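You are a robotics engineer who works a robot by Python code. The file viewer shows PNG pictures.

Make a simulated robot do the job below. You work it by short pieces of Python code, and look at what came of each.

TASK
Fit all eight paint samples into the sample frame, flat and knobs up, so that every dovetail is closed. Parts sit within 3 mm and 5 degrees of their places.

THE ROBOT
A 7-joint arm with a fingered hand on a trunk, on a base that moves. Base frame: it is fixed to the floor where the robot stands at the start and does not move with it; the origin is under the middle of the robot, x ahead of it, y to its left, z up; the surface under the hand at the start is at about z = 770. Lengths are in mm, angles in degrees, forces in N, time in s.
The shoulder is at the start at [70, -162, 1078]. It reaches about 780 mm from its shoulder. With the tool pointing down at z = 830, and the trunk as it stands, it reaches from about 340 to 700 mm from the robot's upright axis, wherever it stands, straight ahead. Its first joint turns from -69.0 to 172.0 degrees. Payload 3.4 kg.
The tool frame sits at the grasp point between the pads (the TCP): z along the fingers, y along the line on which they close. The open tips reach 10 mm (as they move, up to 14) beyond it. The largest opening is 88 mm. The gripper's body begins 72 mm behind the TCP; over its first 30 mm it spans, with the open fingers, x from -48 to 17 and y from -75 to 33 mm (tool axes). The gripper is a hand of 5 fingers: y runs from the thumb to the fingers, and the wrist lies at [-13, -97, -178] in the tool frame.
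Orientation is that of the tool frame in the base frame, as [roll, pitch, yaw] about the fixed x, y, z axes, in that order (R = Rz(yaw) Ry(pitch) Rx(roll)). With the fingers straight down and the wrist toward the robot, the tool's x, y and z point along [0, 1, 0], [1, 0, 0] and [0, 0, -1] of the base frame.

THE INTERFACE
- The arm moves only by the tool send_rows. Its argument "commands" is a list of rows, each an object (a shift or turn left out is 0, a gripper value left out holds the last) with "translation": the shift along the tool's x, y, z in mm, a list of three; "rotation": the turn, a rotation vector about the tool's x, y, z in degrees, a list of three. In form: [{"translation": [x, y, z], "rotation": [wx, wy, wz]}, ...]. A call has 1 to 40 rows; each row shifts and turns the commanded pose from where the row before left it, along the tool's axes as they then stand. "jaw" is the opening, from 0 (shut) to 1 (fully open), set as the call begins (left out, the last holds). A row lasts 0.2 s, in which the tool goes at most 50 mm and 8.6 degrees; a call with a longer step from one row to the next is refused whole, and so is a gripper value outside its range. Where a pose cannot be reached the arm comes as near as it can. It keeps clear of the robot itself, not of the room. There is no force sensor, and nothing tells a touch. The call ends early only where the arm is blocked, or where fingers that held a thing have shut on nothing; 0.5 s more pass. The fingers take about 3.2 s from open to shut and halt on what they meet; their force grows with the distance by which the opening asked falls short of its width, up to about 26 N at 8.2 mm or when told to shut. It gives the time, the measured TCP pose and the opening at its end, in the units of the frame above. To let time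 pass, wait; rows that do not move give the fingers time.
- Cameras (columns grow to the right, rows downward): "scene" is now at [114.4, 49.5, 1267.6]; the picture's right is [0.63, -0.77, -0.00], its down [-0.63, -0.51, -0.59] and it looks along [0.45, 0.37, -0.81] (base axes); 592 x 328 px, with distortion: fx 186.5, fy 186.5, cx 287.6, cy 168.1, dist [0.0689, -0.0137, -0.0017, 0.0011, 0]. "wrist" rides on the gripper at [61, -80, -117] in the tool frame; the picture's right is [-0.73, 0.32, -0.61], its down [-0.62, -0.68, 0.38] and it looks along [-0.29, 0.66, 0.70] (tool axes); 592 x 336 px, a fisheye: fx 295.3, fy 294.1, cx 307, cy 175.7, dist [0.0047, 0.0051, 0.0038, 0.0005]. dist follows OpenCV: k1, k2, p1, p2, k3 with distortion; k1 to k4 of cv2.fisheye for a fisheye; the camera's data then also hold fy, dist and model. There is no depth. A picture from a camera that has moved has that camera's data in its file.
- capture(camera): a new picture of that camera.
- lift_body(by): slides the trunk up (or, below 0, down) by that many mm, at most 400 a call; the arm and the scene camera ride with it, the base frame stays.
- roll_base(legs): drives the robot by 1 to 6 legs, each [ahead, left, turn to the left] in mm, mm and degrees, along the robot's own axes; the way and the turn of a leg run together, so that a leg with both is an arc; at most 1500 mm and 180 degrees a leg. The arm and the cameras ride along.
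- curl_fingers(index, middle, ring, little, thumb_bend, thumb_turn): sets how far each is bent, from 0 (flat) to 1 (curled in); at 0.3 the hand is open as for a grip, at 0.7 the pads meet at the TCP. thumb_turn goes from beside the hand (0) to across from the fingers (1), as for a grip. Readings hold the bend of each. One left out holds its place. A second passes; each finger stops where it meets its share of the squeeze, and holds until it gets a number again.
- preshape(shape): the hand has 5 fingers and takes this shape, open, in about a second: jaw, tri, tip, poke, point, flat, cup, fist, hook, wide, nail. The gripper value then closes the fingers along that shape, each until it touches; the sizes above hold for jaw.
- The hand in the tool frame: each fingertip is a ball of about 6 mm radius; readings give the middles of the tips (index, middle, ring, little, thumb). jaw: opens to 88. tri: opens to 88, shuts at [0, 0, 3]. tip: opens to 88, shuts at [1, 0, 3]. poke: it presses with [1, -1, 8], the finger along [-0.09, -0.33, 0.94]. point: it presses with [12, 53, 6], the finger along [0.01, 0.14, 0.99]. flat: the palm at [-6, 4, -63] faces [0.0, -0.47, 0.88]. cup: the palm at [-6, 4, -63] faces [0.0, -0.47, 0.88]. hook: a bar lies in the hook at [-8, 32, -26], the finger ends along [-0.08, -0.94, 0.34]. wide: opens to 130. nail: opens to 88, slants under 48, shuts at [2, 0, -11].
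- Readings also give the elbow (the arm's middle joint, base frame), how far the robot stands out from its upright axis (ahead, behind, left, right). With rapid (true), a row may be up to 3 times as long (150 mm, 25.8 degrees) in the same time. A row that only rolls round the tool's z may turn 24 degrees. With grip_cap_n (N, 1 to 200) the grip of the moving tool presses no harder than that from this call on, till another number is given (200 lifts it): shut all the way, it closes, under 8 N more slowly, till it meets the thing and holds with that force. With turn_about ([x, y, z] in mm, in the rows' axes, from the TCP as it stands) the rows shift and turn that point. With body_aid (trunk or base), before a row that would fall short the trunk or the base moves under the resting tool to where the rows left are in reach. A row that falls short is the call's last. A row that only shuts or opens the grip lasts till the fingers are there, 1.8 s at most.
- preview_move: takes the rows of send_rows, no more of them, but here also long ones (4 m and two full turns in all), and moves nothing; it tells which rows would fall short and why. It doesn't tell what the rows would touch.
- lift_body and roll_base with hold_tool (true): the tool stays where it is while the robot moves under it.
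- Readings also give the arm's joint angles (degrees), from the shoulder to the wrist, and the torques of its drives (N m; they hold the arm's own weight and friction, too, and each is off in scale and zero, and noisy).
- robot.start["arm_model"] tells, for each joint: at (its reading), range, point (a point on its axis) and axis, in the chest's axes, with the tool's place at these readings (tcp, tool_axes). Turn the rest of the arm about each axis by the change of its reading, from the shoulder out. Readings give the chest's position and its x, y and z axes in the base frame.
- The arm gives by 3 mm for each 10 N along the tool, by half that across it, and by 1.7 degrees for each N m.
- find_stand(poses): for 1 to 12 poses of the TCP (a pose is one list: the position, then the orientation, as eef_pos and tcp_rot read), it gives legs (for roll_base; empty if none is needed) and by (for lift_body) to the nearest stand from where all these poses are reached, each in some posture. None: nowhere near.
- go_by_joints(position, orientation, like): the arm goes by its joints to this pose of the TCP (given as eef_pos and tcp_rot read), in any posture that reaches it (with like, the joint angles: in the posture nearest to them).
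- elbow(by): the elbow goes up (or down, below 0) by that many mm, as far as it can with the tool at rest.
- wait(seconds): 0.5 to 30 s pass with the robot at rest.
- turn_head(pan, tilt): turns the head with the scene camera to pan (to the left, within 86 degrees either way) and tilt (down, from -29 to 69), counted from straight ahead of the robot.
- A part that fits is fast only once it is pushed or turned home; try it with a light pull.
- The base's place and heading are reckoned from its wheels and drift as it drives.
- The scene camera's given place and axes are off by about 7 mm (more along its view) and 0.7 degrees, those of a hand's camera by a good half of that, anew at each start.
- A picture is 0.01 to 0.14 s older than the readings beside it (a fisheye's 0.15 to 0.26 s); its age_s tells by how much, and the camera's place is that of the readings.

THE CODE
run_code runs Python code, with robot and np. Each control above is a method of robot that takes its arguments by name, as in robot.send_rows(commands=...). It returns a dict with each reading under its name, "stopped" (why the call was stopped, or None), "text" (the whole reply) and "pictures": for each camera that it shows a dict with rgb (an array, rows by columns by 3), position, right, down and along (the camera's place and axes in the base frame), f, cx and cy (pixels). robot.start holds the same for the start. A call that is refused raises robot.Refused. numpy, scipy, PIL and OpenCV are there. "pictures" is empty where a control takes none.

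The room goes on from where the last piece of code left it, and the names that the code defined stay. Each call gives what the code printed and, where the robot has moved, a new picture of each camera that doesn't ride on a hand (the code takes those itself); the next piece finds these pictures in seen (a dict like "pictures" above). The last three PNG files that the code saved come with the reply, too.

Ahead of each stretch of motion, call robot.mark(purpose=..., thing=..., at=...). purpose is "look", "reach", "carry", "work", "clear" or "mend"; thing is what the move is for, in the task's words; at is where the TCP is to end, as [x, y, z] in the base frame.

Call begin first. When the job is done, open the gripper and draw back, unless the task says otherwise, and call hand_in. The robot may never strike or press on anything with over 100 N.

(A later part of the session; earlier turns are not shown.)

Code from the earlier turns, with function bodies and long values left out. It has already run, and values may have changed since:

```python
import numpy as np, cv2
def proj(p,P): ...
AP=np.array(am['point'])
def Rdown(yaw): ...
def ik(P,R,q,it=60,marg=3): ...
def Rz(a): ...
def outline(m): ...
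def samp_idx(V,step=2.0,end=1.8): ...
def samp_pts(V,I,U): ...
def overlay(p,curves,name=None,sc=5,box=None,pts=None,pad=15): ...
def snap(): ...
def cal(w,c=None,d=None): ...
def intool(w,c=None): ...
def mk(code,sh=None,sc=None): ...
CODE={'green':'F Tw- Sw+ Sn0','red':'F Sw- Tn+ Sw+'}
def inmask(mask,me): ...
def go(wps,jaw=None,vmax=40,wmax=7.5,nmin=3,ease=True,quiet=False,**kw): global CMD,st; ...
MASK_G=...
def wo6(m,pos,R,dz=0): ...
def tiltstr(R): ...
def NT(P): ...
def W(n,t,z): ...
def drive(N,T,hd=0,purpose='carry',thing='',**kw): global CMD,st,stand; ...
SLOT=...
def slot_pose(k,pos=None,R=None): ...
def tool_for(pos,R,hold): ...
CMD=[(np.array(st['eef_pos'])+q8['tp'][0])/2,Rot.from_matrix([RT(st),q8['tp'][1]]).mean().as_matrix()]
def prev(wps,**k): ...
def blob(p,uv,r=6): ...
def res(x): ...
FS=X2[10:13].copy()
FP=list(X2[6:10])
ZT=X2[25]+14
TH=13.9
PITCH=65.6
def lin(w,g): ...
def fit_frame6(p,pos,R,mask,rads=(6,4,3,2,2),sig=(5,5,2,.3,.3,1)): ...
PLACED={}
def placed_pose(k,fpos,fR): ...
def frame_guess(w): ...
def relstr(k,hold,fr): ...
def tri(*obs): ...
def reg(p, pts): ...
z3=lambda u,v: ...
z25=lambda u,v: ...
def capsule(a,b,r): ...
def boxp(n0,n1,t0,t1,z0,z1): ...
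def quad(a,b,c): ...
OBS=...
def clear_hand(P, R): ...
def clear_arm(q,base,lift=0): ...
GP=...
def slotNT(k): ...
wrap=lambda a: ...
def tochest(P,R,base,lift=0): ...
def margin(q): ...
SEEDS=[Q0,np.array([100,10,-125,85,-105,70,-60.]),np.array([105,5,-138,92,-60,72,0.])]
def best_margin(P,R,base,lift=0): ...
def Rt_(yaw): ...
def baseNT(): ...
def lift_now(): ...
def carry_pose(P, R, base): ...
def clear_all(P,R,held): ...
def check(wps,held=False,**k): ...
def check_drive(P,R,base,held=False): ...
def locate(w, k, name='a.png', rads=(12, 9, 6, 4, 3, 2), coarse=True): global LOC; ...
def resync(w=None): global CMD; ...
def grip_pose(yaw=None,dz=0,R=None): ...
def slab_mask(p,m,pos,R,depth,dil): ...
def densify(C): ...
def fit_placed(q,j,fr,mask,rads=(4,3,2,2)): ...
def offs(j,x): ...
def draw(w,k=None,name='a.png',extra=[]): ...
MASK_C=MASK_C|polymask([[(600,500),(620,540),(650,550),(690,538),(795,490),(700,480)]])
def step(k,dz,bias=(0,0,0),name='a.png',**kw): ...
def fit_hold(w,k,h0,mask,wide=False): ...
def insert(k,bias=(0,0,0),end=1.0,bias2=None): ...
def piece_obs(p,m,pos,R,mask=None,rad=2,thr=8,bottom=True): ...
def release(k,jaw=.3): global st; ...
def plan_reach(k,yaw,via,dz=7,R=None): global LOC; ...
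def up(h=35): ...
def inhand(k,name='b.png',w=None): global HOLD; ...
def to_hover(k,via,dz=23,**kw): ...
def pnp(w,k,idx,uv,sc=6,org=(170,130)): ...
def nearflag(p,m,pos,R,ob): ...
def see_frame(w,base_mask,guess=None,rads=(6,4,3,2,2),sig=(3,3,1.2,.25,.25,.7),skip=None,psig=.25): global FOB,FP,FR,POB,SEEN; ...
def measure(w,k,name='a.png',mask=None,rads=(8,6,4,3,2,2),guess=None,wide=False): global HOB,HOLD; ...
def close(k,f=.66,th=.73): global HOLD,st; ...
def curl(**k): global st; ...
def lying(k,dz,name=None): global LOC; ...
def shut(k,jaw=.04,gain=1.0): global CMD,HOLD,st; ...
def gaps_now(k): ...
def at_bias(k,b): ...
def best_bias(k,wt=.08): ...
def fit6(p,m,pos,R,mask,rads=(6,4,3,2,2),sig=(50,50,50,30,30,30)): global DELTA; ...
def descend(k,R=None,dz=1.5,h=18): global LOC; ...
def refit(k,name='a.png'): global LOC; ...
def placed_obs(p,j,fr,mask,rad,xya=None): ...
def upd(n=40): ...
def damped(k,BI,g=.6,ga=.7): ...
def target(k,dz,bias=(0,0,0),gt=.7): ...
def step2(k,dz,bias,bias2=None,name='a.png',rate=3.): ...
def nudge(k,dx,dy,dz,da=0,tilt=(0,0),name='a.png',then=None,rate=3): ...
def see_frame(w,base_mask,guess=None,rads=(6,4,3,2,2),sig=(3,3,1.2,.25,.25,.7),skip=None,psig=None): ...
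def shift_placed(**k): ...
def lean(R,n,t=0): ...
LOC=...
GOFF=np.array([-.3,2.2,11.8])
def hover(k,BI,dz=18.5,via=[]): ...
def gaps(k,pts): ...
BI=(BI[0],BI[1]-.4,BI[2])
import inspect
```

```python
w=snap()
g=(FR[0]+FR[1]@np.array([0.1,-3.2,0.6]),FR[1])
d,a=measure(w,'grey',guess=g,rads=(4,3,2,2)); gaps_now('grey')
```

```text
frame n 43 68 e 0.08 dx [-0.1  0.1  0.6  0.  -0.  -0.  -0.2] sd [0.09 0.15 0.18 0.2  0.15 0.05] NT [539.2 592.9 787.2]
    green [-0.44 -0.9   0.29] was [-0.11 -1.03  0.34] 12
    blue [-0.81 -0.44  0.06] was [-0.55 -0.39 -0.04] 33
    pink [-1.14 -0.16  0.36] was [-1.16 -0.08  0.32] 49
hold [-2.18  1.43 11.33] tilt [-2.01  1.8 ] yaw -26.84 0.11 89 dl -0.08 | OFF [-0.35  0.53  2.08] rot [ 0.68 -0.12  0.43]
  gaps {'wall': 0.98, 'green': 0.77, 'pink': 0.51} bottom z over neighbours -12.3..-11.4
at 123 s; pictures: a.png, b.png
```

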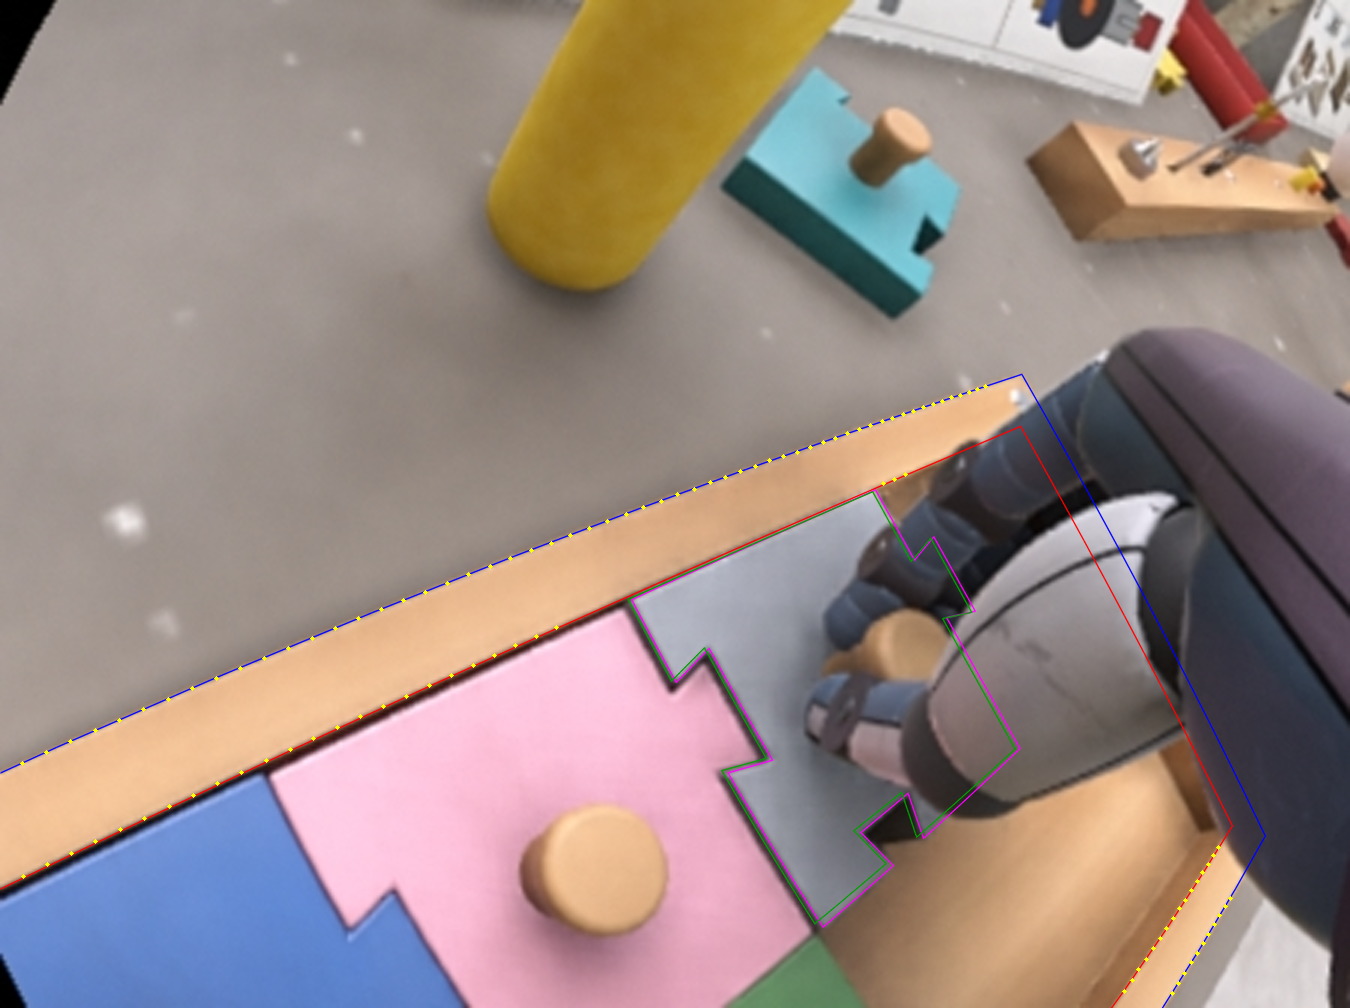

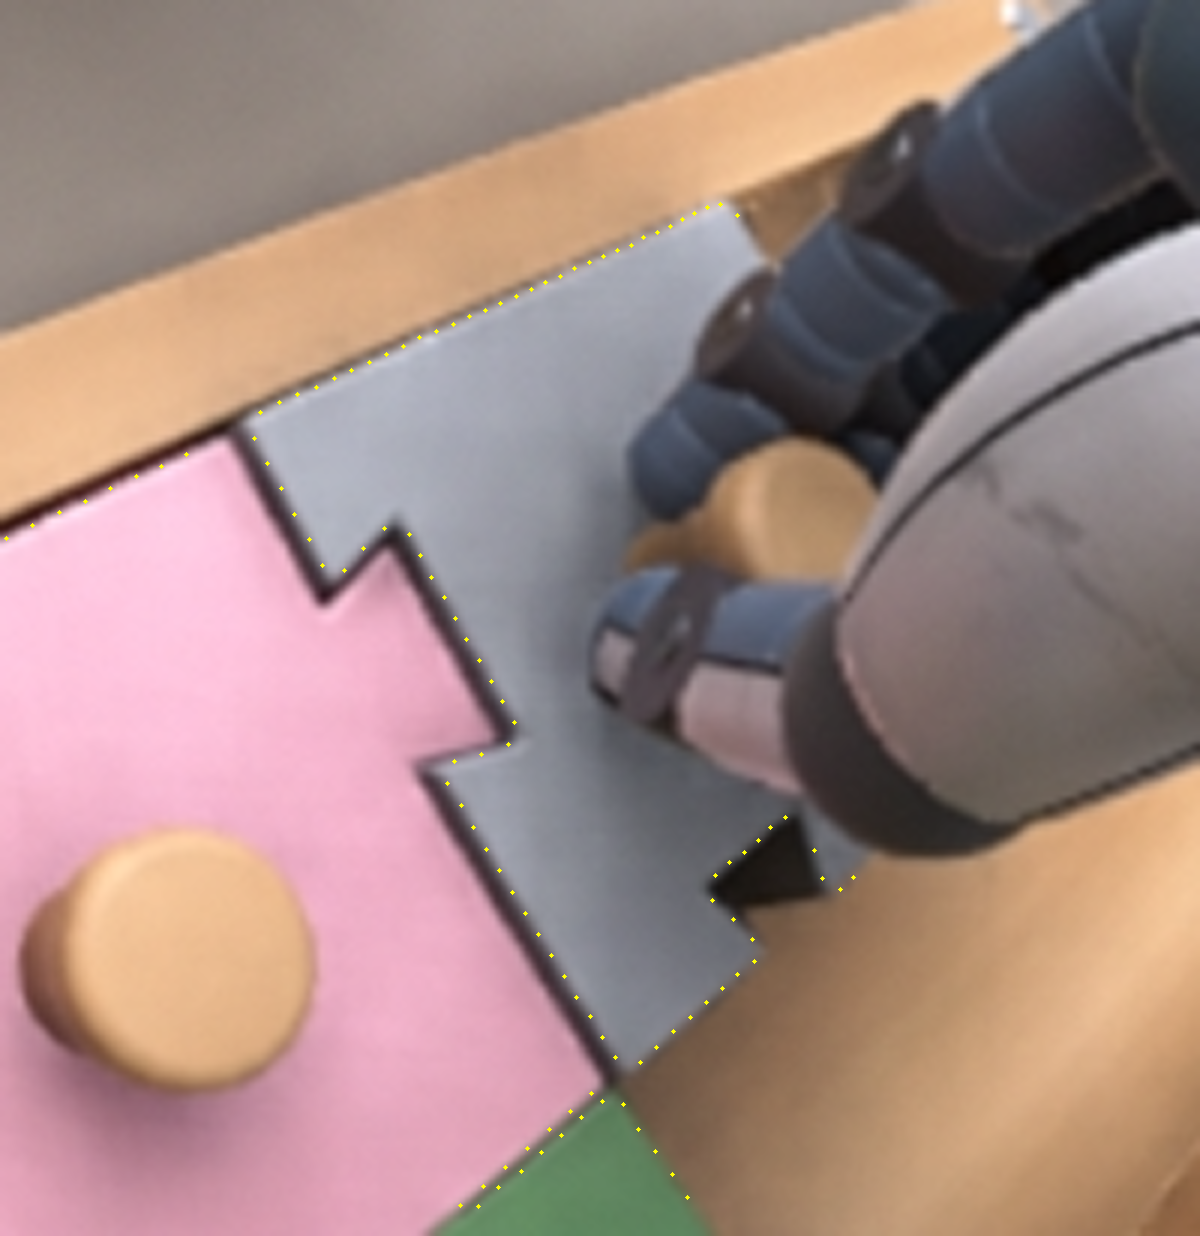

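```python
go([(CMD[0]+[0,0,-1.8],CMD[1],1)],nmin=1,ease=False,quiet=True)
FR=(FR[0]+FR[1]@np.array([0,0,1.8]),FR[1])
release('grey'); upd(); print(PLACED)
```

```text
124.7 29.9 [0.58, 0.58, 0.58, 0.58, 0.56, 1.0]
 frame n 36 65 e 0.07 dx [-0.7 -0.5 -0.6  0.  -0.1 -0.  -0.3] sd [0.09 0.15 0.18 0.2  0.15 0.05] NT [539.3 594.3 789.3]
    green [-0.44 -0.9   0.28] was [-0.11 -1.03  0.34] 11
    blue [-0.82 -0.42  0.07] was [-0.55 -0.39 -0.04] 33
    pink [-1.05 -0.17  0.47] was [-1.16 -0.08  0.32] 48
hold [-2.1   0.38 11.21] tilt [-1.77  0.41] yaw -26.47 0.11 76 dl -0.04 | OFF [ 0.05  1.3  -0.16] rot [-0.64 -0.6   0.8 ]
{'green': (np.float64(-32.91479500619839), np.float64(31.768381630660567), np.float64(180.3414510031831)), 'white': (np.float64(-33.02832881000175), np.float64(97.26301032244488), np.float64(179.73524896884953)), 'blue': (np.float64(32.25349254397188), np.float64(98.01227628711413), np.float64(-0.03766589675387266)), 'pink': (np.float64(31.745554251051338), np.float64(32.63369679022736), np.float64(0.4722049959258532)), 'grey': (np.float64(32.8490673740058), np.float64(-31.497270561475553), np.float64(0.7978342051759449))}
at 125 s; pictures: scene, a.png, b.png
```

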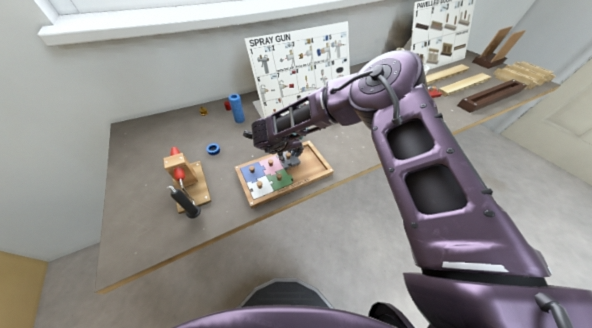

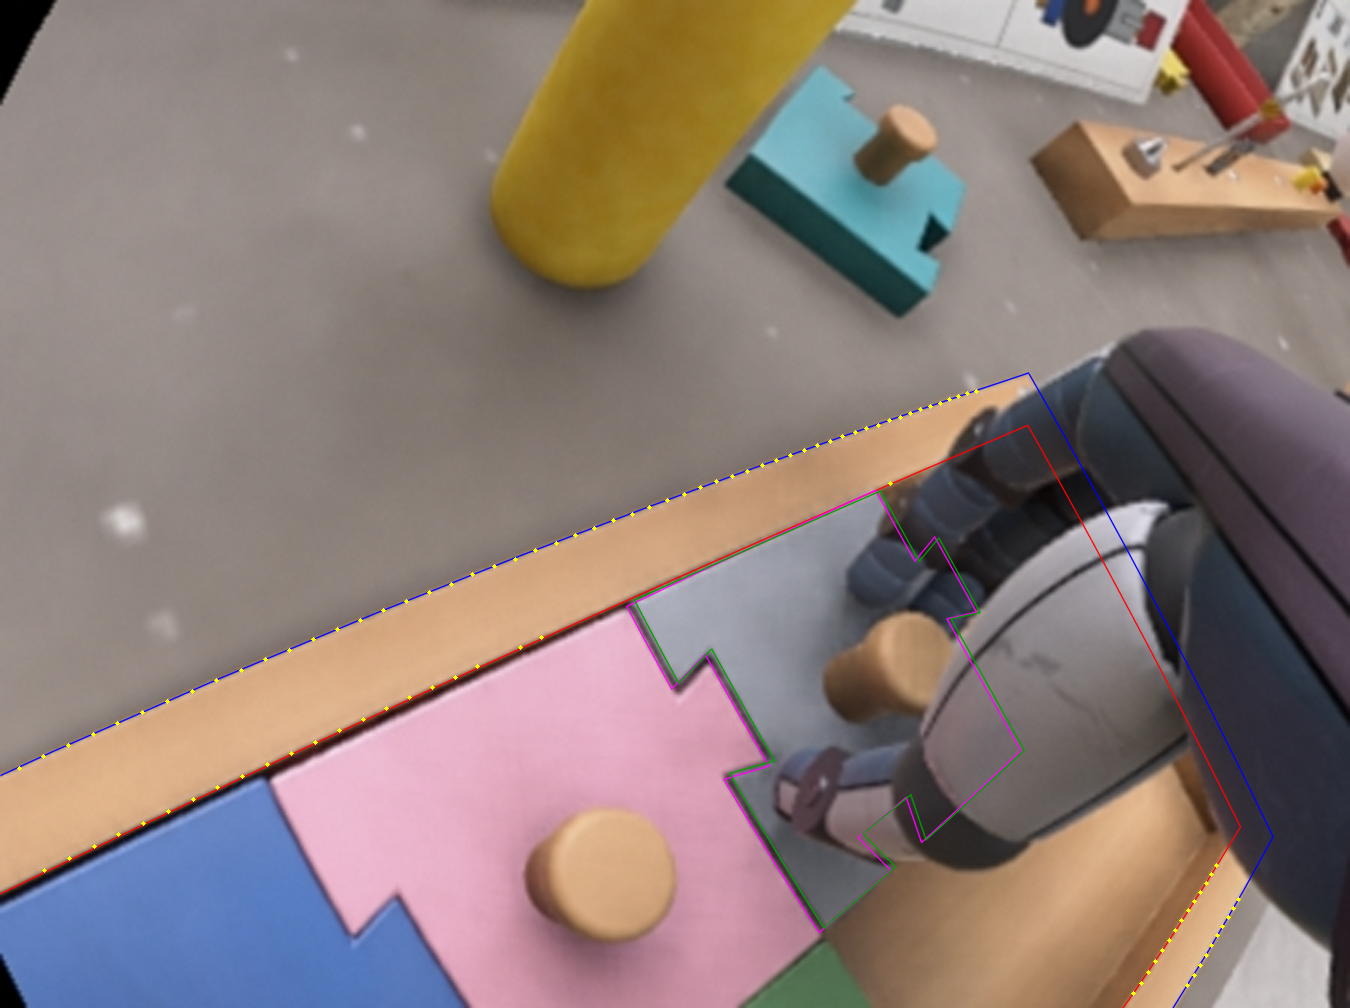

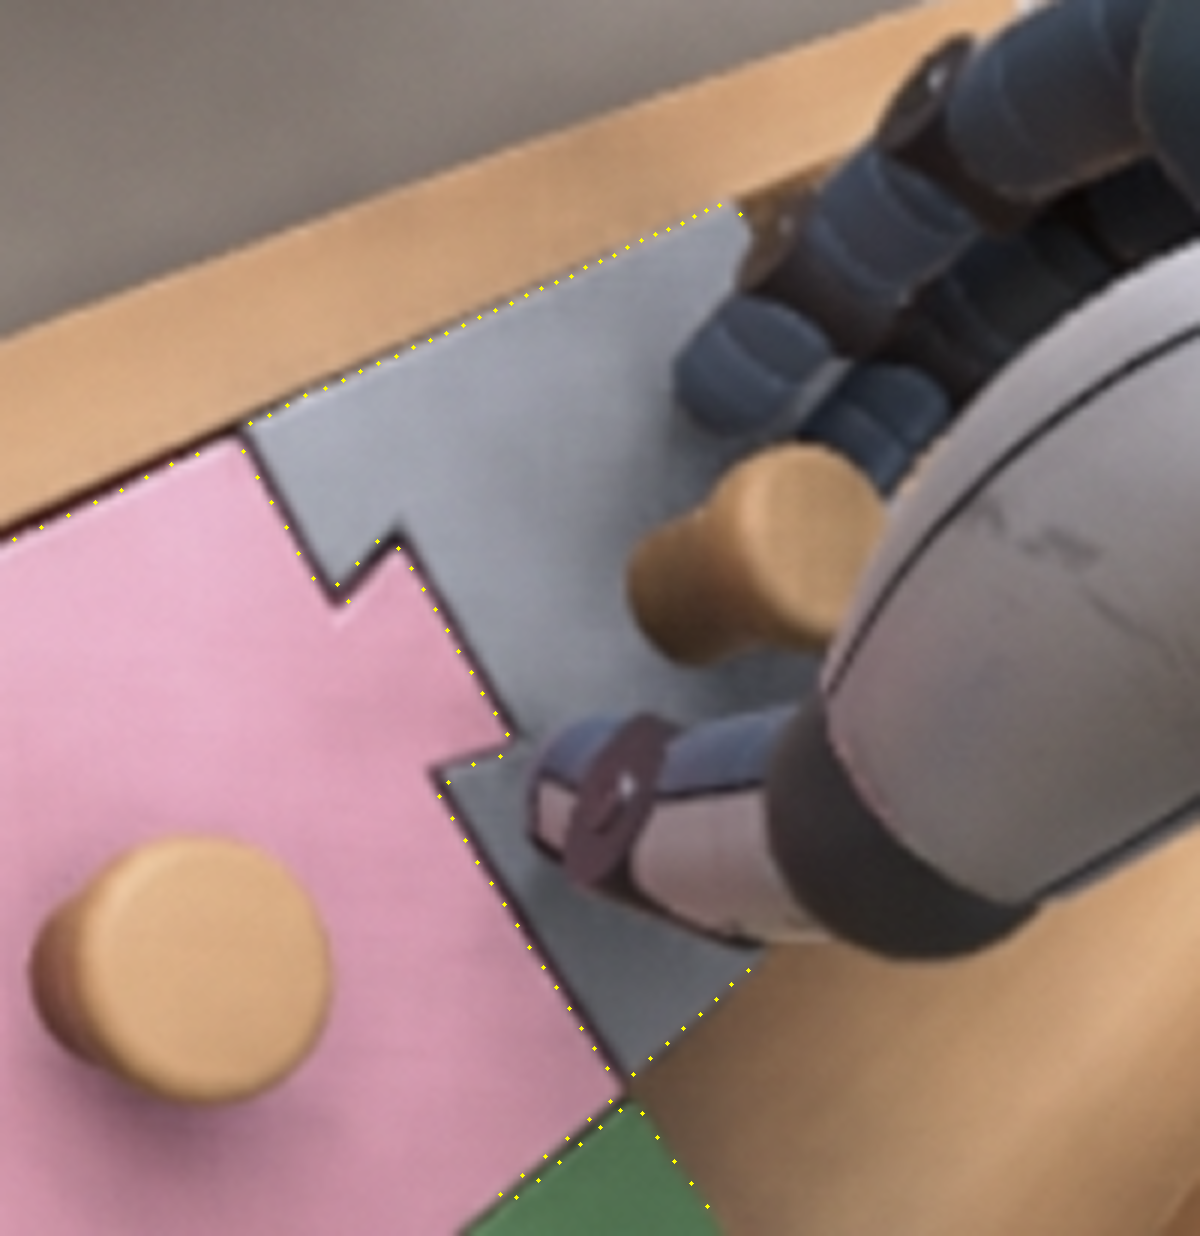

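```python
PLACED['grey']=(SLOT['grey'][0]*PITCH-.3,SLOT['grey'][1]*PITCH+.55,SLOT['grey'][2]+.45)
PLACED['green']=(SLOT['green'][0]*PITCH-.3,SLOT['green'][1]*PITCH-.95,180.3); PLACED['blue']=(SLOT['blue'][0]*PITCH-.8,SLOT['blue'][1]*PITCH-.4,0.03)
BOTTOM=True; DPRI=(0,.35)
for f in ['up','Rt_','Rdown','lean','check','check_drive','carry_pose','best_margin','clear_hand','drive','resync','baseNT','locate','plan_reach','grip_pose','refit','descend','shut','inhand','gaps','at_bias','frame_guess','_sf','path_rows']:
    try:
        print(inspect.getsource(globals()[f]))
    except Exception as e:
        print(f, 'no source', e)
print(CODE,SLOT,PITCH,GP,OBS)
```

```text
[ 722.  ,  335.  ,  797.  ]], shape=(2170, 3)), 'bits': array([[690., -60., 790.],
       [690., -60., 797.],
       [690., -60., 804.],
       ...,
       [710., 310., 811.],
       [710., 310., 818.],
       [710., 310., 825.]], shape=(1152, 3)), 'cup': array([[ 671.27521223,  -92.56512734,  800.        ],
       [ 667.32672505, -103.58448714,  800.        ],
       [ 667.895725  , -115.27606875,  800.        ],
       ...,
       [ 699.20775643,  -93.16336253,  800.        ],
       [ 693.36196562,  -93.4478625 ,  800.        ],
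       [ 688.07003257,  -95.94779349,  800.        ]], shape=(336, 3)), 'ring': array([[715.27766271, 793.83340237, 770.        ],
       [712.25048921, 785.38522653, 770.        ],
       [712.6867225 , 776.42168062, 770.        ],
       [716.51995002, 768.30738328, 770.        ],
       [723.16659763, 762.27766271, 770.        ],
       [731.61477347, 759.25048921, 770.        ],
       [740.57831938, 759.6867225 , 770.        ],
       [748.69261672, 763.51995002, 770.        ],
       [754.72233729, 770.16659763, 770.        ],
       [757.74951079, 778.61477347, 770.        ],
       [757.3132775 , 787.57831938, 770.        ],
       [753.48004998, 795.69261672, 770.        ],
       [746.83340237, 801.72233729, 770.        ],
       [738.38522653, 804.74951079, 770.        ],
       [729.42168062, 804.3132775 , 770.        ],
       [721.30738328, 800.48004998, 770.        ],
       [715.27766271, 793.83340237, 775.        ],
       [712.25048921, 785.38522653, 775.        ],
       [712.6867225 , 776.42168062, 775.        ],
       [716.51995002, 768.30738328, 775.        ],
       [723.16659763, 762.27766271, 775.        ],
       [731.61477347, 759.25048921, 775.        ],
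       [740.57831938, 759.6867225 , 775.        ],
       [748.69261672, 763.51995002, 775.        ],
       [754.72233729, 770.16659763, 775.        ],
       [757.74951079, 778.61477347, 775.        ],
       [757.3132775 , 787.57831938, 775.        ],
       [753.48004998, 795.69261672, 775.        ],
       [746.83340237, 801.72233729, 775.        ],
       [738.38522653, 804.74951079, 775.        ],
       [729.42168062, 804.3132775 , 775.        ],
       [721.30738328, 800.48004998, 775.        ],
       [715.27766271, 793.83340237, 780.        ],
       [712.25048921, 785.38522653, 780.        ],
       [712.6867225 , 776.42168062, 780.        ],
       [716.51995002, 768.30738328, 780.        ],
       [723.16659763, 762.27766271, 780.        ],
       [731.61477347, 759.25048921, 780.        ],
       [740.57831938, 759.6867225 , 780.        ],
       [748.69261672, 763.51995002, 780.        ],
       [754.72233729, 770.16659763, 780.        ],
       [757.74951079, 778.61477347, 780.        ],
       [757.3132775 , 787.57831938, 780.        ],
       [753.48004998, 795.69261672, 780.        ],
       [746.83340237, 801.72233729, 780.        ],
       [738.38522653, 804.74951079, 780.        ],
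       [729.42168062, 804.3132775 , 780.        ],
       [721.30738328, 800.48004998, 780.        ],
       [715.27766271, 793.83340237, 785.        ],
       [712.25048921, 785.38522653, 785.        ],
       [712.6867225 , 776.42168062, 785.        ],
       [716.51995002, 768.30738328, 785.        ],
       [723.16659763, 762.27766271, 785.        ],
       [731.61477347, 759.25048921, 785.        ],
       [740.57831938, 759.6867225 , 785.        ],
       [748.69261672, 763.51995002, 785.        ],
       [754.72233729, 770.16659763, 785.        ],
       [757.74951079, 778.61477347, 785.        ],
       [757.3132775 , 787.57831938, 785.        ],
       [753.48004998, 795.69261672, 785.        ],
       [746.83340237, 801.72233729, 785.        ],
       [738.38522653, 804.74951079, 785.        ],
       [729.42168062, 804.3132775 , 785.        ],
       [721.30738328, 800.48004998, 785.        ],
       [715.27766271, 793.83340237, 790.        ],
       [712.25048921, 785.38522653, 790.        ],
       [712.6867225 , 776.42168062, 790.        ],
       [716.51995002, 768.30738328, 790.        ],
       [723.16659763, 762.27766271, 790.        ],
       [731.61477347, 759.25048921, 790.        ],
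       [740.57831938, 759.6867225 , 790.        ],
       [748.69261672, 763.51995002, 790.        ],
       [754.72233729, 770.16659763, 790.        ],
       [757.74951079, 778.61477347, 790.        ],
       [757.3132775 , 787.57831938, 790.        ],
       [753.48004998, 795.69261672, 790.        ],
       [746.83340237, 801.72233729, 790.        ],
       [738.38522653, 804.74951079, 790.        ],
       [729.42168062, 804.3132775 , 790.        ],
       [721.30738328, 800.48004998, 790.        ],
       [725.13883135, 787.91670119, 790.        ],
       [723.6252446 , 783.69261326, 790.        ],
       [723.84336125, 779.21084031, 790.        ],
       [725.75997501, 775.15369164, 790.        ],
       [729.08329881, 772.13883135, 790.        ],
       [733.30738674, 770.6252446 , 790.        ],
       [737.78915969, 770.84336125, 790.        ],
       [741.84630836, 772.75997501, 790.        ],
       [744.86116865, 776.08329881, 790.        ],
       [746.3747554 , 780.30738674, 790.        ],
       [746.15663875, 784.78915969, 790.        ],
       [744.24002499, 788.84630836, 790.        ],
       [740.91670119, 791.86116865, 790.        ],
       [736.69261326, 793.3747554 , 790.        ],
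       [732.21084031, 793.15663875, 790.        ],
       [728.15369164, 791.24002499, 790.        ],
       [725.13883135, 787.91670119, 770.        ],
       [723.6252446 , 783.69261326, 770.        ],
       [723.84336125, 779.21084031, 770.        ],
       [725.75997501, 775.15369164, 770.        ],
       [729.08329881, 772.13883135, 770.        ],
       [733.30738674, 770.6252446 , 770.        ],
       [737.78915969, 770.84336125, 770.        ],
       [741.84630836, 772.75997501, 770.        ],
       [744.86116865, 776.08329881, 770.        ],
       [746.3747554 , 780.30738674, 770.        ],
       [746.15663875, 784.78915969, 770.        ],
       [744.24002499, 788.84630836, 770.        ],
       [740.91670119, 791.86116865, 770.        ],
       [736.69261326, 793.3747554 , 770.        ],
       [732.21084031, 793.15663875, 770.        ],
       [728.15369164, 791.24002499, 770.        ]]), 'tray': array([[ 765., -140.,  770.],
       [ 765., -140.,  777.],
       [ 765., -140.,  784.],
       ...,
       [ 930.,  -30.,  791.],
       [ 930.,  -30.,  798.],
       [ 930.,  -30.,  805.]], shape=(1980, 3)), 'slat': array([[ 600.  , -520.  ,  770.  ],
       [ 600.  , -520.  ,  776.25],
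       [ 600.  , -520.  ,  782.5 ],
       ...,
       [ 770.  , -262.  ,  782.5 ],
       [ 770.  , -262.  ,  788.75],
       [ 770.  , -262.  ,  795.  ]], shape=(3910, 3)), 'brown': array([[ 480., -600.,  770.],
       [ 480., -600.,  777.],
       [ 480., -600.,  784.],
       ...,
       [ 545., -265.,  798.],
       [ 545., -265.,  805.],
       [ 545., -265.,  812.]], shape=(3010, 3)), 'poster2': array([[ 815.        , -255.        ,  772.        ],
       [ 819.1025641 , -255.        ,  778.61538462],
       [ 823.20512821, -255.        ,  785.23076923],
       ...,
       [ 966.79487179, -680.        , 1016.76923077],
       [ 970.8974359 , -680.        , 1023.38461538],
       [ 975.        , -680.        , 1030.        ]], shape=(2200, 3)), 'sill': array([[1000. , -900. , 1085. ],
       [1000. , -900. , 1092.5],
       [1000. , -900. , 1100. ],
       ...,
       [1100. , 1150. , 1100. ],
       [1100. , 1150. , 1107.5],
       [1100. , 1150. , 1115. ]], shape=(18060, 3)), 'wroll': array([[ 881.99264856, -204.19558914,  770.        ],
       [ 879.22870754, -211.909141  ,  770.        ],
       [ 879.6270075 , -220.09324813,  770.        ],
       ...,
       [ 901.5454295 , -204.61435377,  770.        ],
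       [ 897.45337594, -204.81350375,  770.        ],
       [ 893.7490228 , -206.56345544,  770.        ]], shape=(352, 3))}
at 125 s; pictures: none, as the robot has not moved
```

```python
print([j['range'] for j in robot.start['arm_model']['joints']] if isinstance(robot.start['arm_model'],dict) and 'joints' in robot.start['arm_model'] else robot.start['arm_model'])
import time
t0=time.time()
def gp_(X,yaw,z): R=Rdown(yaw); return np.array([X[0],X[1],z])-R@GOFF,R
for g in (160,170,180):
  for b in [(200,250,35),(200,300,25),(200,200,45),(200,350,20),(200,400,10),(200,300,35),(200,350,35),(200,400,25),(200,450,20)]:
    m,q=best_margin(*gp_(GP['teal'],g,ZT),b)
    print(g,b,m,None if q is None else q.round(0))
print(time.time()-t0)
```

```text
{'at': [96.32, 53.8, -74.23, 90.67, -107.93, 80.88, -144.2], 'range': [[-66.0, 170.0], [-23.0, 147.0], [-147.0, 147.0], [2.0, 144.0], [-164.0, 164.0], [-81.0, 81.0], [-172.0, 172.0]], 'point': [[69.1, -93.0, 0.2], [69.1, -159.6, 0.4], [123.5, -234.4, 6.6], [271.6, -392.6, 31.2], [349.9, -367.1, 62.8], [480.4, -264.4, 125.7], [513.5, -264.5, 81.9]], 'axis': [[0.0, -1.0, 0.0019], [0.1109, -0.0019, -0.9938], [0.587, -0.8068, 0.067], [-0.3247, -0.1588, 0.9324], [0.7347, 0.5785, 0.3543], [-0.4668, 0.8101, -0.3548], [0.6026, -0.0023, -0.7981]], 'slides': [False, False, False, False, False, False, False], 'tcp': [577.4, -252.3, -52.0], 'tool_axes': [[0.0001, 1.0, -0.0028], [1.0, -0.0001, 0.001], [0.001, -0.0028, -1.0]]}
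160 (200, 250, 35) 20 [  78.   50.  -94.  103. -118.   45. -152.]
160 (200, 300, 25) 20 [  91.   42. -113.  102. -112.   33. -152.]
160 (200, 200, 45) 20 [  75.   55.  -91.  103. -120.   46. -147.]
160 (200, 350, 20) 15 [  97.   41. -121.  104. -107.   27. -157.]
160 (200, 400, 10) 0 None
160 (200, 300, 35) 20 [  84.   58. -104.  109. -117.   39. -152.]
160 (200, 350, 35) 20 [  99.   64. -124.  114. -115.   30. -152.]
160 (200, 400, 25) 10 [ 102.   56. -129.  111. -106.   25. -162.]
160 (200, 450, 20) 0 None
170 (200, 250, 35) 10 [ 105.   41. -135.   99.  -96.   17. -162.]
170 (200, 300, 25) 0 None
170 (200, 200, 45) 15 [ 100.   50. -127.   99. -103.   25. -157.]
170 (200, 350, 20) 0 None
170 (200, 400, 10) 15 [ 103.   30. -132.   96.  -58.   19.  149.]
170 (200, 300, 35) 6 [ 109.   49. -140.  105.  -96.   16. -166.]
170 (200, 350, 35) 0 None
170 (200, 400, 25) 0 None
170 (200, 450, 20) 0 None
180 (200, 250, 35) 0 None
180 (200, 300, 25) 20 [ 100.   37. -127.   93.  -64.   24.  152.]
180 (200, 200, 45) 0 None
180 (200, 350, 20) 20 [ 100.   38. -127.   95.  -59.   25.  143.]
180 (200, 400, 10) 20 [  99.   30. -127.   90.  -47.   28.  129.]
180 (200, 300, 35) 0 None
180 (200, 350, 35) 0 None
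180 (200, 400, 25) 20 [ 100.   55. -126.  102.  -65.   29.  142.]
180 (200, 450, 20) 20 [ 101.   55. -127.  101.  -58.   31.  131.]
2.6544811725616455
at 125 s; pictures: none, as the robot has not moved
```

```python
t0=time.time(); out=[]
print(SEEDS)
def bm2(P,R,b,lift,seed,mgs=(20,14,9,5)):
    p,r=tochest(P,R,b,lift); w=p+r@np.array([-13,-97,-178.])
    if np.linalg.norm(w-AP[1])>560: return 0,None
    for mg in mgs:
        q,ok=ik(p,r,seed,40,mg)
        if ok: return mg,q
    return 0,None
for g in (150,160):
  for lift in (0,120):
    for T in (200,350,500,650):
      for N in (100,200):
        for h in (-25,0,25):
            b=(N,T,h)
            m2,q2=bm2(*gp_((574,494),g-126.7,ZT+8),b,lift,[100,10,-120,87,-107,70,-55])
            if not m2: continue
            m1,q1=bm2(*gp_(GP['teal'],g,ZT),b,lift,[85,45,-100,100,-115,40,-150])
            print(g,lift,b,m1,m2,None if q1 is None else q1.round(0),q2.round(0))
print(time.time()-t0)
```

```text
[array([  96.32,   53.8 ,  -74.23,   90.67, -107.93,   80.88, -144.2 ]), array([ 100.,   10., -125.,   85., -105.,   70.,  -60.]), array([ 105.,    5., -138.,   92.,  -60.,   72.,    0.])]
150 0 (200, 350, 25) 20 5 [  83.   52. -103.  111. -123.   43. -142.] [ 113.   -8. -138.  101.  -68.   76.   -1.]
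150 0 (100, 500, 0) 0 5 None [ 110.   -7. -137.   92.  -83.   76.  -24.]
150 0 (200, 500, 0) 0 9 None [ 116.  -12. -135.  113.  -82.   72.   -3.]
150 0 (100, 650, -25) 0 9 None [ 108.  -12. -133.   88.  -95.   72.  -40.]
150 0 (100, 650, 0) 0 5 None [ 112.   18. -142.  109. -102.   75.  -25.]
150 0 (200, 650, -25) 0 9 None [ 115.   -9. -134.  115.  -99.   72.  -18.]
150 120 (200, 350, 25) 20 5 [  67.   46. -103.   97. -139.   32. -138.] [  91.   -9. -141.   88.  -82.   76.    3.]
150 120 (100, 500, 0) 0 5 None [  89.   -9. -139.   78.  -97.   76.  -21.]
150 120 (100, 500, 25) 0 5 None [  92.   22. -142.   99. -104.   76.   -5.]
150 120 (200, 500, 0) 9 5 [  88.   25. -138.   87. -106.    4. -162.] [  92.  -12. -141.  100.  -98.   76.    2.]
150 120 (100, 650, -25) 0 9 None [  86.  -13. -136.   74. -110.   72.  -38.]
150 120 (100, 650, 0) 0 5 None [  90.   18. -138.   96. -116.   76.  -22.]
150 120 (200, 650, -25) 0 5 None [  91.  -10. -140.  101. -115.   76.  -15.]
160 0 (100, 350, 25) 0 5 None [ 110.   -1. -142.   89.  -78.   76.  -22.]
160 0 (200, 350, 25) 20 5 [ 100.   47. -127.  107. -111.   25. -152.] [ 113.   -7. -137.  105.  -75.   75.   -3.]
160 0 (100, 500, 0) 0 9 None [ 112.   -7. -138.   97.  -89.   72.  -27.]
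160 0 (200, 500, 0) 0 9 None [ 117.  -11. -135.  118.  -89.   71.   -5.]
160 0 (100, 650, -25) 0 9 None [ 106.   -7. -130.   93. -105.   72.  -44.]
160 0 (100, 650, 0) 0 5 None [ 111.   22. -140.  113. -110.   75.  -30.]
160 0 (200, 650, -25) 0 9 None [ 114.   -7. -134.  119. -108.   71.  -22.]
160 120 (100, 350, 25) 0 5 None [  89.   -1. -140.   75.  -91.   76.  -19.]
160 120 (200, 350, 25) 20 5 [  75.   44. -116.   93. -126.   20. -151.] [  91.   -8. -141.   92.  -89.   76.    1.]
160 120 (100, 500, 0) 0 5 None [  88.   -6. -137.   83. -107.   76.  -24.]
160 120 (200, 500, 0) 0 5 None [  92.  -12. -142.  104. -105.   76.   -1.]
160 120 (100, 650, -25) 0 9 None [  85.   -8. -132.   79. -120.   72.  -43.]
160 120 (100, 650, 0) 0 5 None [  90.   21. -138.  100. -124.   75.  -26.]
160 120 (200, 650, -25) 0 5 None [  91.   -8. -140.  105. -124.   76.  -19.]
3.1573708057403564
at 125 s; pictures: none, as the robot has not moved
```

```python
B=(195,320,25); g=158
Pc,Rc=carry_pose([675,440,890],Rdown(g),B)
print(NT(Pc))
wps=[up(40),(Pc,Rc)]
print(check(wps)); check_drive(Pc,Rc,B); print(best_margin([675,440,890],Rdown(g),B),best_margin(*gp_(GP['teal'],g,ZT),B),clear_hand(*gp_(GP['teal'],g,ZT)))
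```

```text
[480.6791608  505.08362946 890.        ]
clear 67yr 67yr 67yr 65yr 66yr 70yr 76yr 83yr 92yr 103yr 116yr 130yr 143yr 154yr 160yr
every row is in reach
(True, np.float64(65.67231331051711))
drive clear (np.float64(55.485155867069864), np.str_('yroll'))
(20, array([ 102.79642002,   51.27128497, -108.8064135 ,  115.5299572 , -103.16027783,   44.51246004, -152.        ])) (20, array([  90.10889747,   45.39448303, -111.58376643,  103.9654178 , -112.87768739,   34.50595919, -152.        ])) (np.float64(33.60309829566309), np.str_('yroll'))
at 125 s; pictures: scene
```

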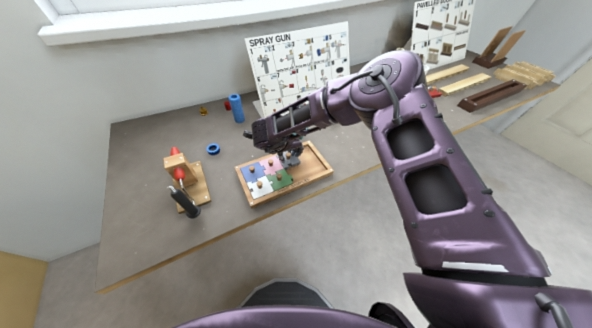

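```python
robot.mark(purpose='reach',thing='teal paint sample',at=W(701,457,795).round(0).tolist())
go(wps,jaw=.34)
drive(*B,purpose=None); w=snap(); resync()
locate(w,'teal')
```

```text
{'stopped': None, 't': 128.1, 'eef_pos': [337.3, 610.4, 894.0], 'tcp_rot': [179.7, 0.2, 122.1], 'finger_gap': 30.3, 'joint angles': [115.6, 46.8, -125.2, 116.9, -102.9, 35.0, -145.6], 'robot x, y, heading': [-120.6, 792.8, -10.8], 'chest position': [-121.3, 788.7, 1079.1]}
  read-cmd [-1.6  1.1  4. ] [-0.01 -0.36 -0.1 ]
{'stopped': None, 't': 131.3, 'eef_pos': [542.6, 588.8, 892.8], 'tcp_rot': [179.8, 0.3, 171.9], 'finger_gap': 30.3, 'joint angles': [115.6, 46.7, -125.2, 116.8, -102.8, 35.0, -145.6], 'robot x, y, heading': [109.5, 354.1, 39.4], 'chest position': [111.1, 352.1, 1077.8]}
  NT [194.7 315.4   0. ] 24.9 read-cmd [-2.  -0.9  2.8]
in tool [-13.56  28.2  108.17] tilt [-0.24  0.18] yaw -119.08 0.07 123 NT [696.  454.6 783.9] 38.4
at 131 s; pictures: scene, a.png
```

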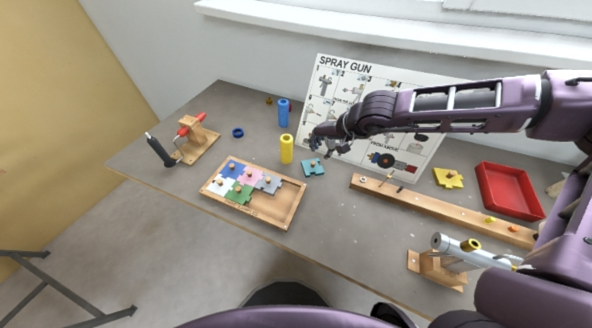

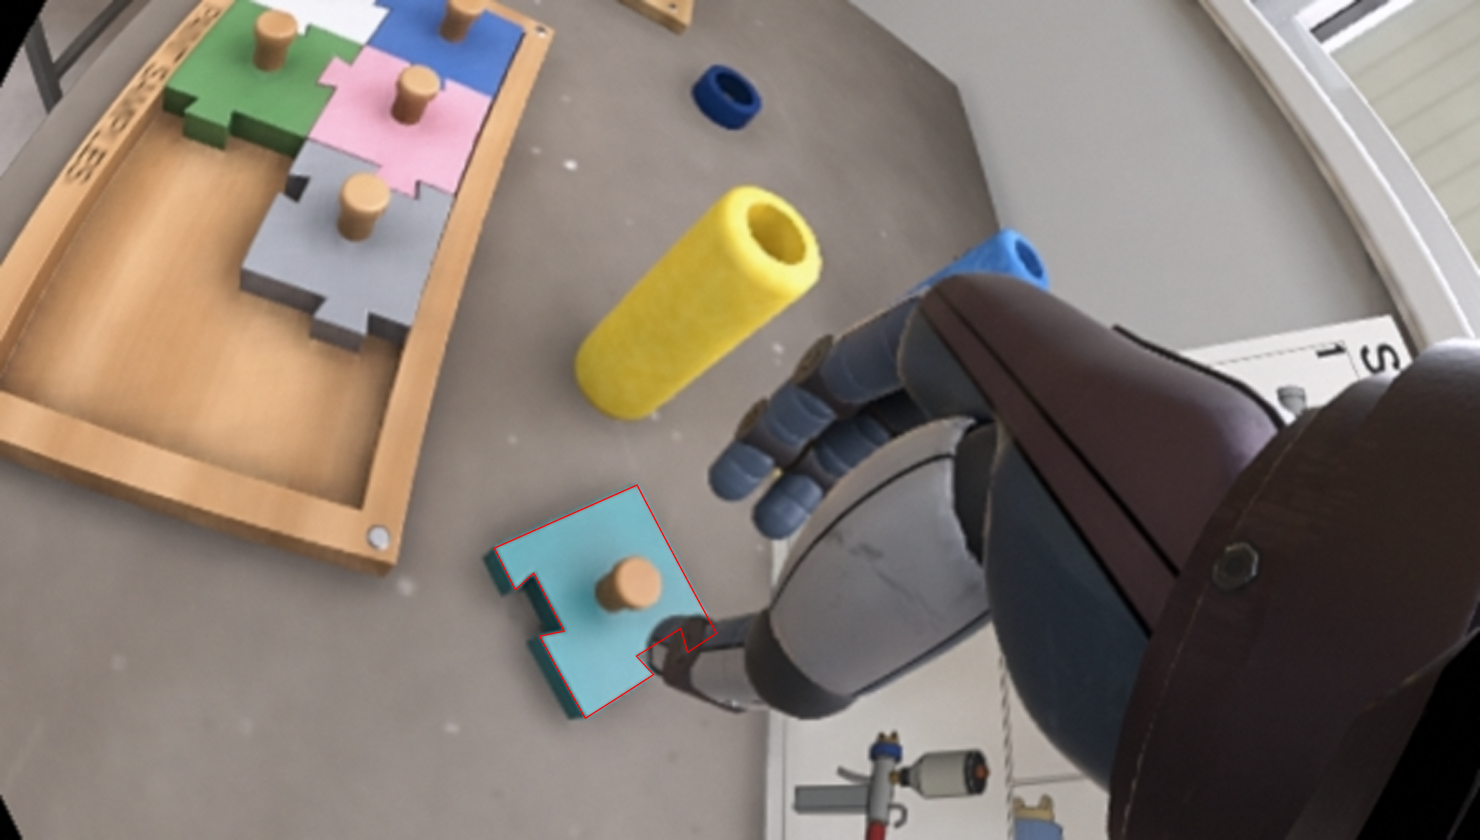

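```python
wF=w
FP0=list(FP)
try:
    g0=frame_guess(w); Rw=cal(w)['tp'][1]; g0=(g0[0]+Rw.T@W(-5,-2.6,0),g0[1])
    see_frame(w,MASK_G,g0,rads=(9,6,4,3,2,2),psig=.6)
except Exception as e: print(e)
P,R=grip_pose(None,5); print(check([(P+[0,0,30],R,1.3),(P,R,1.3)],vmax=35))
descend('teal',dz=5,h=30)
```

```text
frame n 55 143 e 0.12 dx [-2.3 -5.  -0.4  0.3  0.1  0.2 -0.1] sd [0.09 0.11 0.16 0.08 0.15 0.04] NT [534.5 586.2 789. ]
    green [-0.94 -1.45  0.57] was [-0.3  -0.95  0.3 ] 44
    white [-0.24 -1.53 -0.22] was [-0.23 -1.14 -0.26] 26
    blue [-1.15  1.01  0.4 ] was [-0.8  -0.4   0.03] 49
    pink [-0.9   0.33  0.55] was [-1.05 -0.17  0.47] 95
    grey [ 0.1  -0.22  0.68] was [-0.3   0.55  0.45] 109
clear 59yr 44yr 36yr 35yr 35yr 35yr
every row is in reach
(True, np.float64(35.874343761050646))
{'stopped': None, 't': 132.9, 'eef_pos': [560.6, 612.1, 801.2], 'tcp_rot': [179.7, 0.1, 171.9], 'finger_gap': 30.3, 'joint angles': [99.9, 41.3, -124.4, 106.0, -116.4, 28.3, -140.7], 'robot x, y, heading': [109.5, 354.1, 39.4], 'chest position': [112.5, 353.2, 1078.4]}
  read-cmd [ 0.9 -0.5  0.1] [ 0.13  0.18 -0.03]
in tool [-3.15  3.27 19.52] tilt [-0.09  0.52] yaw -119.21 0.11 95 -0.56
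at 133 s; pictures: scene, a.png
```

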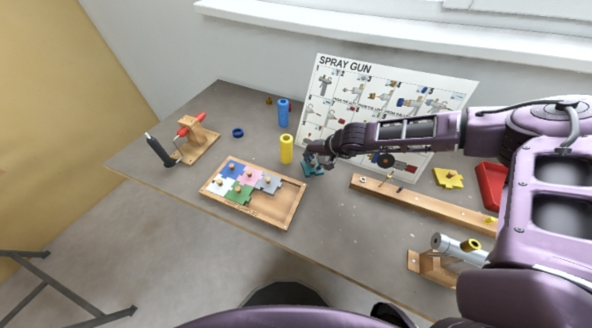

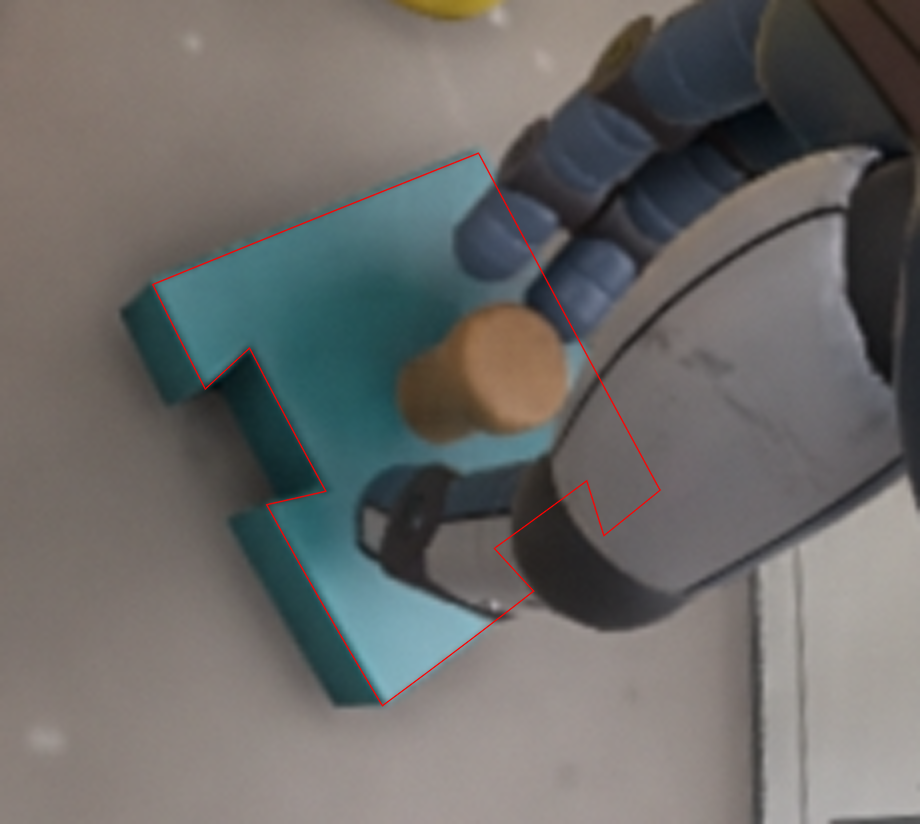

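```python
w=snap(); print(cal(w)['tp'][0])
for z0 in (16.8,18,19.5):
    g0=(LOC[0]+np.array([-.47,.6,1])*(z0-LOC[0][2]),LOC[1])
    pos,Rp,e,ob=fit6(intool(lin(w,1.8)),mk(CODE['teal']),*g0,MASK_G|MASK_C,(3,2,2),sig=(5,5,3,.3,.3,3)); print(pos.round(2),tiltstr(Rp),e,len(ob[0]),DELTA)
overlay(intool(w),[wo6(mk(CODE['teal']),pos,Rp,-TH)],'a.png',6,(170,130,400,336),pts=ob[3])
```

```text
[559.88305645 610.9205074  800.05713779]
[-3.12  3.25 19.48] tilt [0.02 0.79] yaw -119.27 0.11050550091867141 95 -0.5267516715857862
[-3.13  3.26 19.5 ] tilt [0.02 0.79] yaw -119.27 0.11128953138238333 95 -0.5273713149115171
[-3.13  3.27 19.52] tilt [0.02 0.79] yaw -119.27 0.113992572321166 95 -0.5281796312470669
at 133 s; pictures: a.png
```

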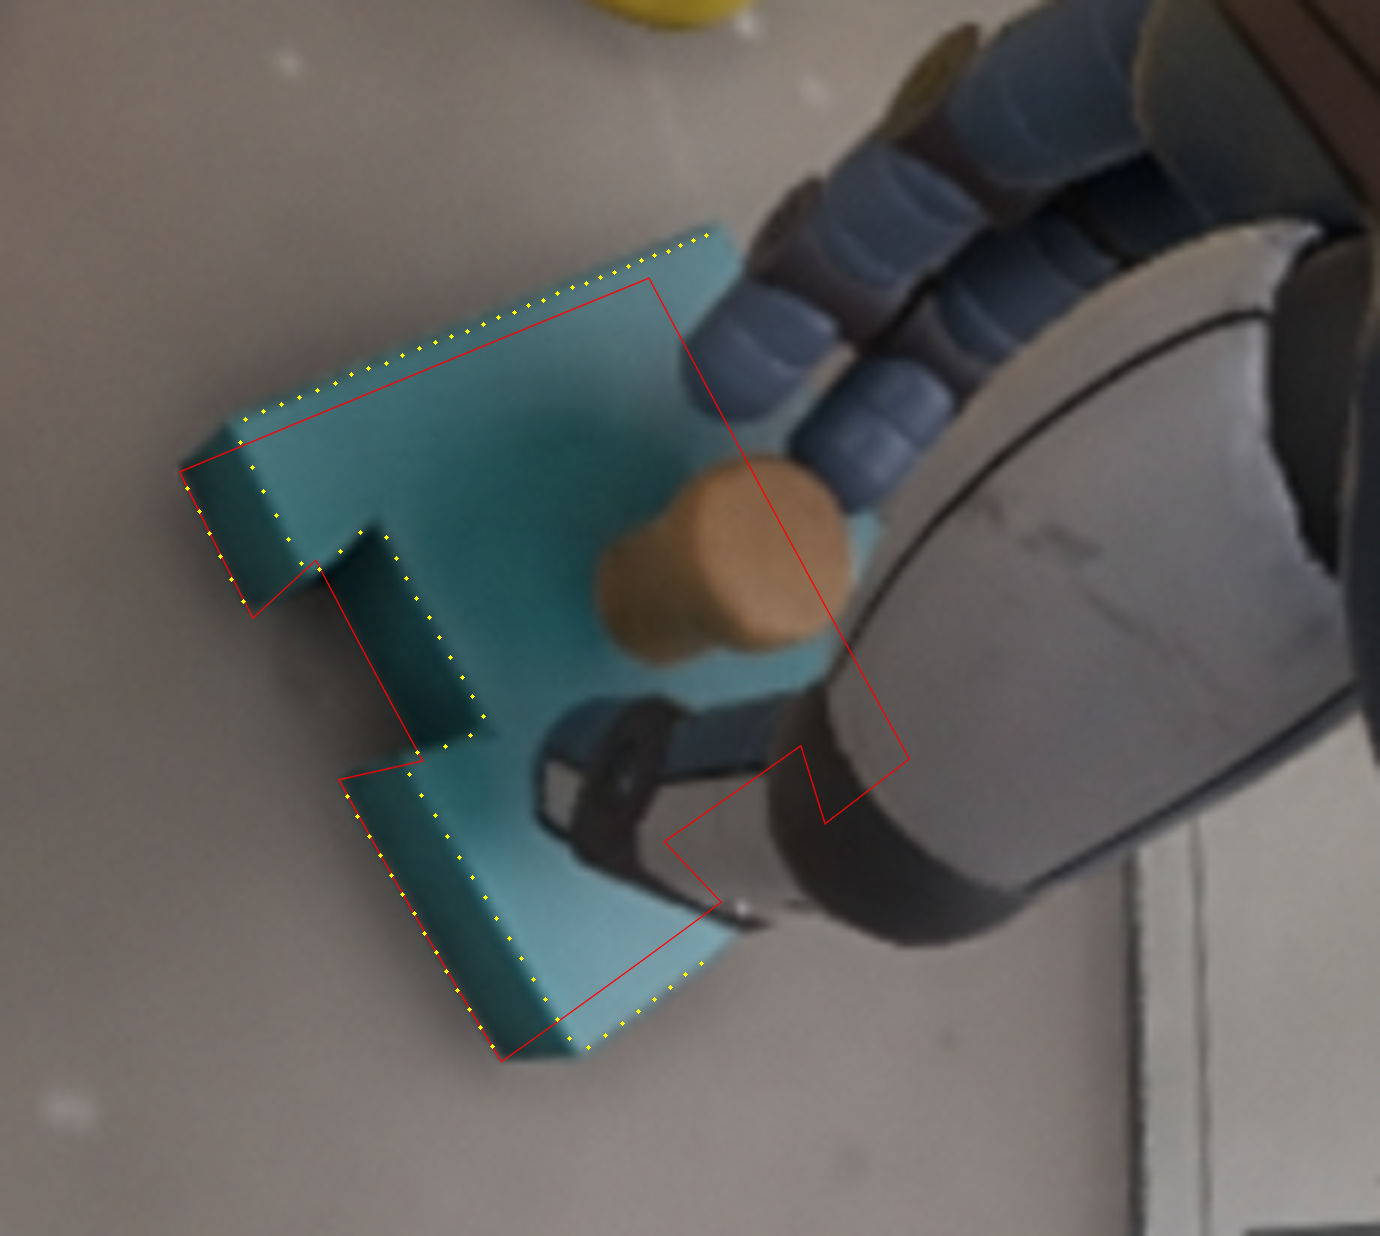

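```python
m=mk(CODE['teal']); q=intool(w); V=outline(m); I,U=samp_idx(V,2.0); P,T,N=samp_pts(V,I,U); Pw=P@Rp.T+pos
from scipy.ndimage import map_coordinates
uv=proj(q,Pw); n=proj(q,Pw+.1*N@Rp.T)-uv; t=proj(q,Pw+.1*T@Rp.T)-uv; t/=np.linalg.norm(t,axis=1)[:,None]; n=n-(n*t).sum(1)[:,None]*t; n/=np.linalg.norm(n,axis=1)[:,None]
for e_ in np.unique(ob[0]):
    sel=(I==e_)&~inmask(MASK_G|MASK_C,uv)
    if sel.sum()<8: continue
    ss=np.arange(-4,4.1,1); pr=np.array([[map_coordinates(w['rgb'][...,c].astype(float),(uv[sel]+s*n[sel])[:,::-1].T,order=1).mean() for s in ss] for c in range(3)])
    print(e_,uv[sel].mean(0).round(0)); print(pr.round(0)); print((np.array([.299,.587,.114])@pr).round(0))
```

```text
1 [251. 183.]
[[ 74.  74.  75.  74.  72.  75.  88.  98. 102.]
 [112. 113. 113. 111. 102.  94.  94.  95.  95.]
 [118. 119. 120. 117. 106.  95.  91.  91.  90.]]
[101. 102. 102. 100.  94.  89.  92.  95.  97.]
4 [241. 234.]
[[47. 50. 48. 40. 28. 19. 17. 17. 17.]
 [88. 90. 87. 77. 62. 50. 44. 42. 41.]
 [93. 95. 92. 81. 66. 52. 47. 45. 43.]]
[77. 78. 76. 66. 52. 41. 36. 35. 34.]
6 [251. 281.]
[[ 81.  82.  77.  61.  42.  32.  32.  34.  34.]
 [127. 129. 125. 109.  86.  69.  64.  63.  62.]
 [136. 138. 134. 116.  92.  74.  67.  66.  64.]]
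[114. 116. 112.  95.  74.  59.  55.  55.  54.]
7 [277. 297.]
[[117. 117. 119. 118. 113. 109. 114. 119. 122.]
 [155. 156. 157. 153. 137. 119. 114. 114. 115.]
 [166. 167. 167. 161. 143. 122. 113. 112. 112.]]
[145. 146. 146. 143. 130. 117. 114. 115. 116.]
at 133 s; pictures: none, as the robot has not moved
```

```python
def chroma(w,lw=.25,g=1.6):
    o=dict(w); a=w['rgb'].astype(float); y=a.mean(2,keepdims=True); o['rgb']=(a-y)*g+y*lw+100; return o
for lw in (.5,.3,.15):
    pos,Rp,e,ob=fit6(intool(chroma(lin(w,1.3),lw,2)),m,np.array([-2,2,17.]),LOC[1],MASK_G|MASK_C,(3,2,2),sig=(5,5,3,.3,.3,3)); print(pos.round(2),tiltstr(Rp),e,len(ob[0]),DELTA)
overlay(intool(w),[wo6(mk(CODE['teal']),pos,Rp,-TH)],'a.png',6,(170,130,400,336),pts=ob[3])
```

```text
[-2.43  2.81 17.84] tilt [-0.24  0.48] yaw -118.85 0.11314515740746467 95 -0.17329569239840875
[-2.43  2.73 17.7 ] tilt [-0.21  0.47] yaw -118.95 0.10823966167942232 95 -0.06419566477062046
[-2.43  2.67 17.6 ] tilt [-0.21  0.43] yaw -119.01 0.09831069791398726 95 0.03167003708050585
at 133 s; pictures: a.png
```

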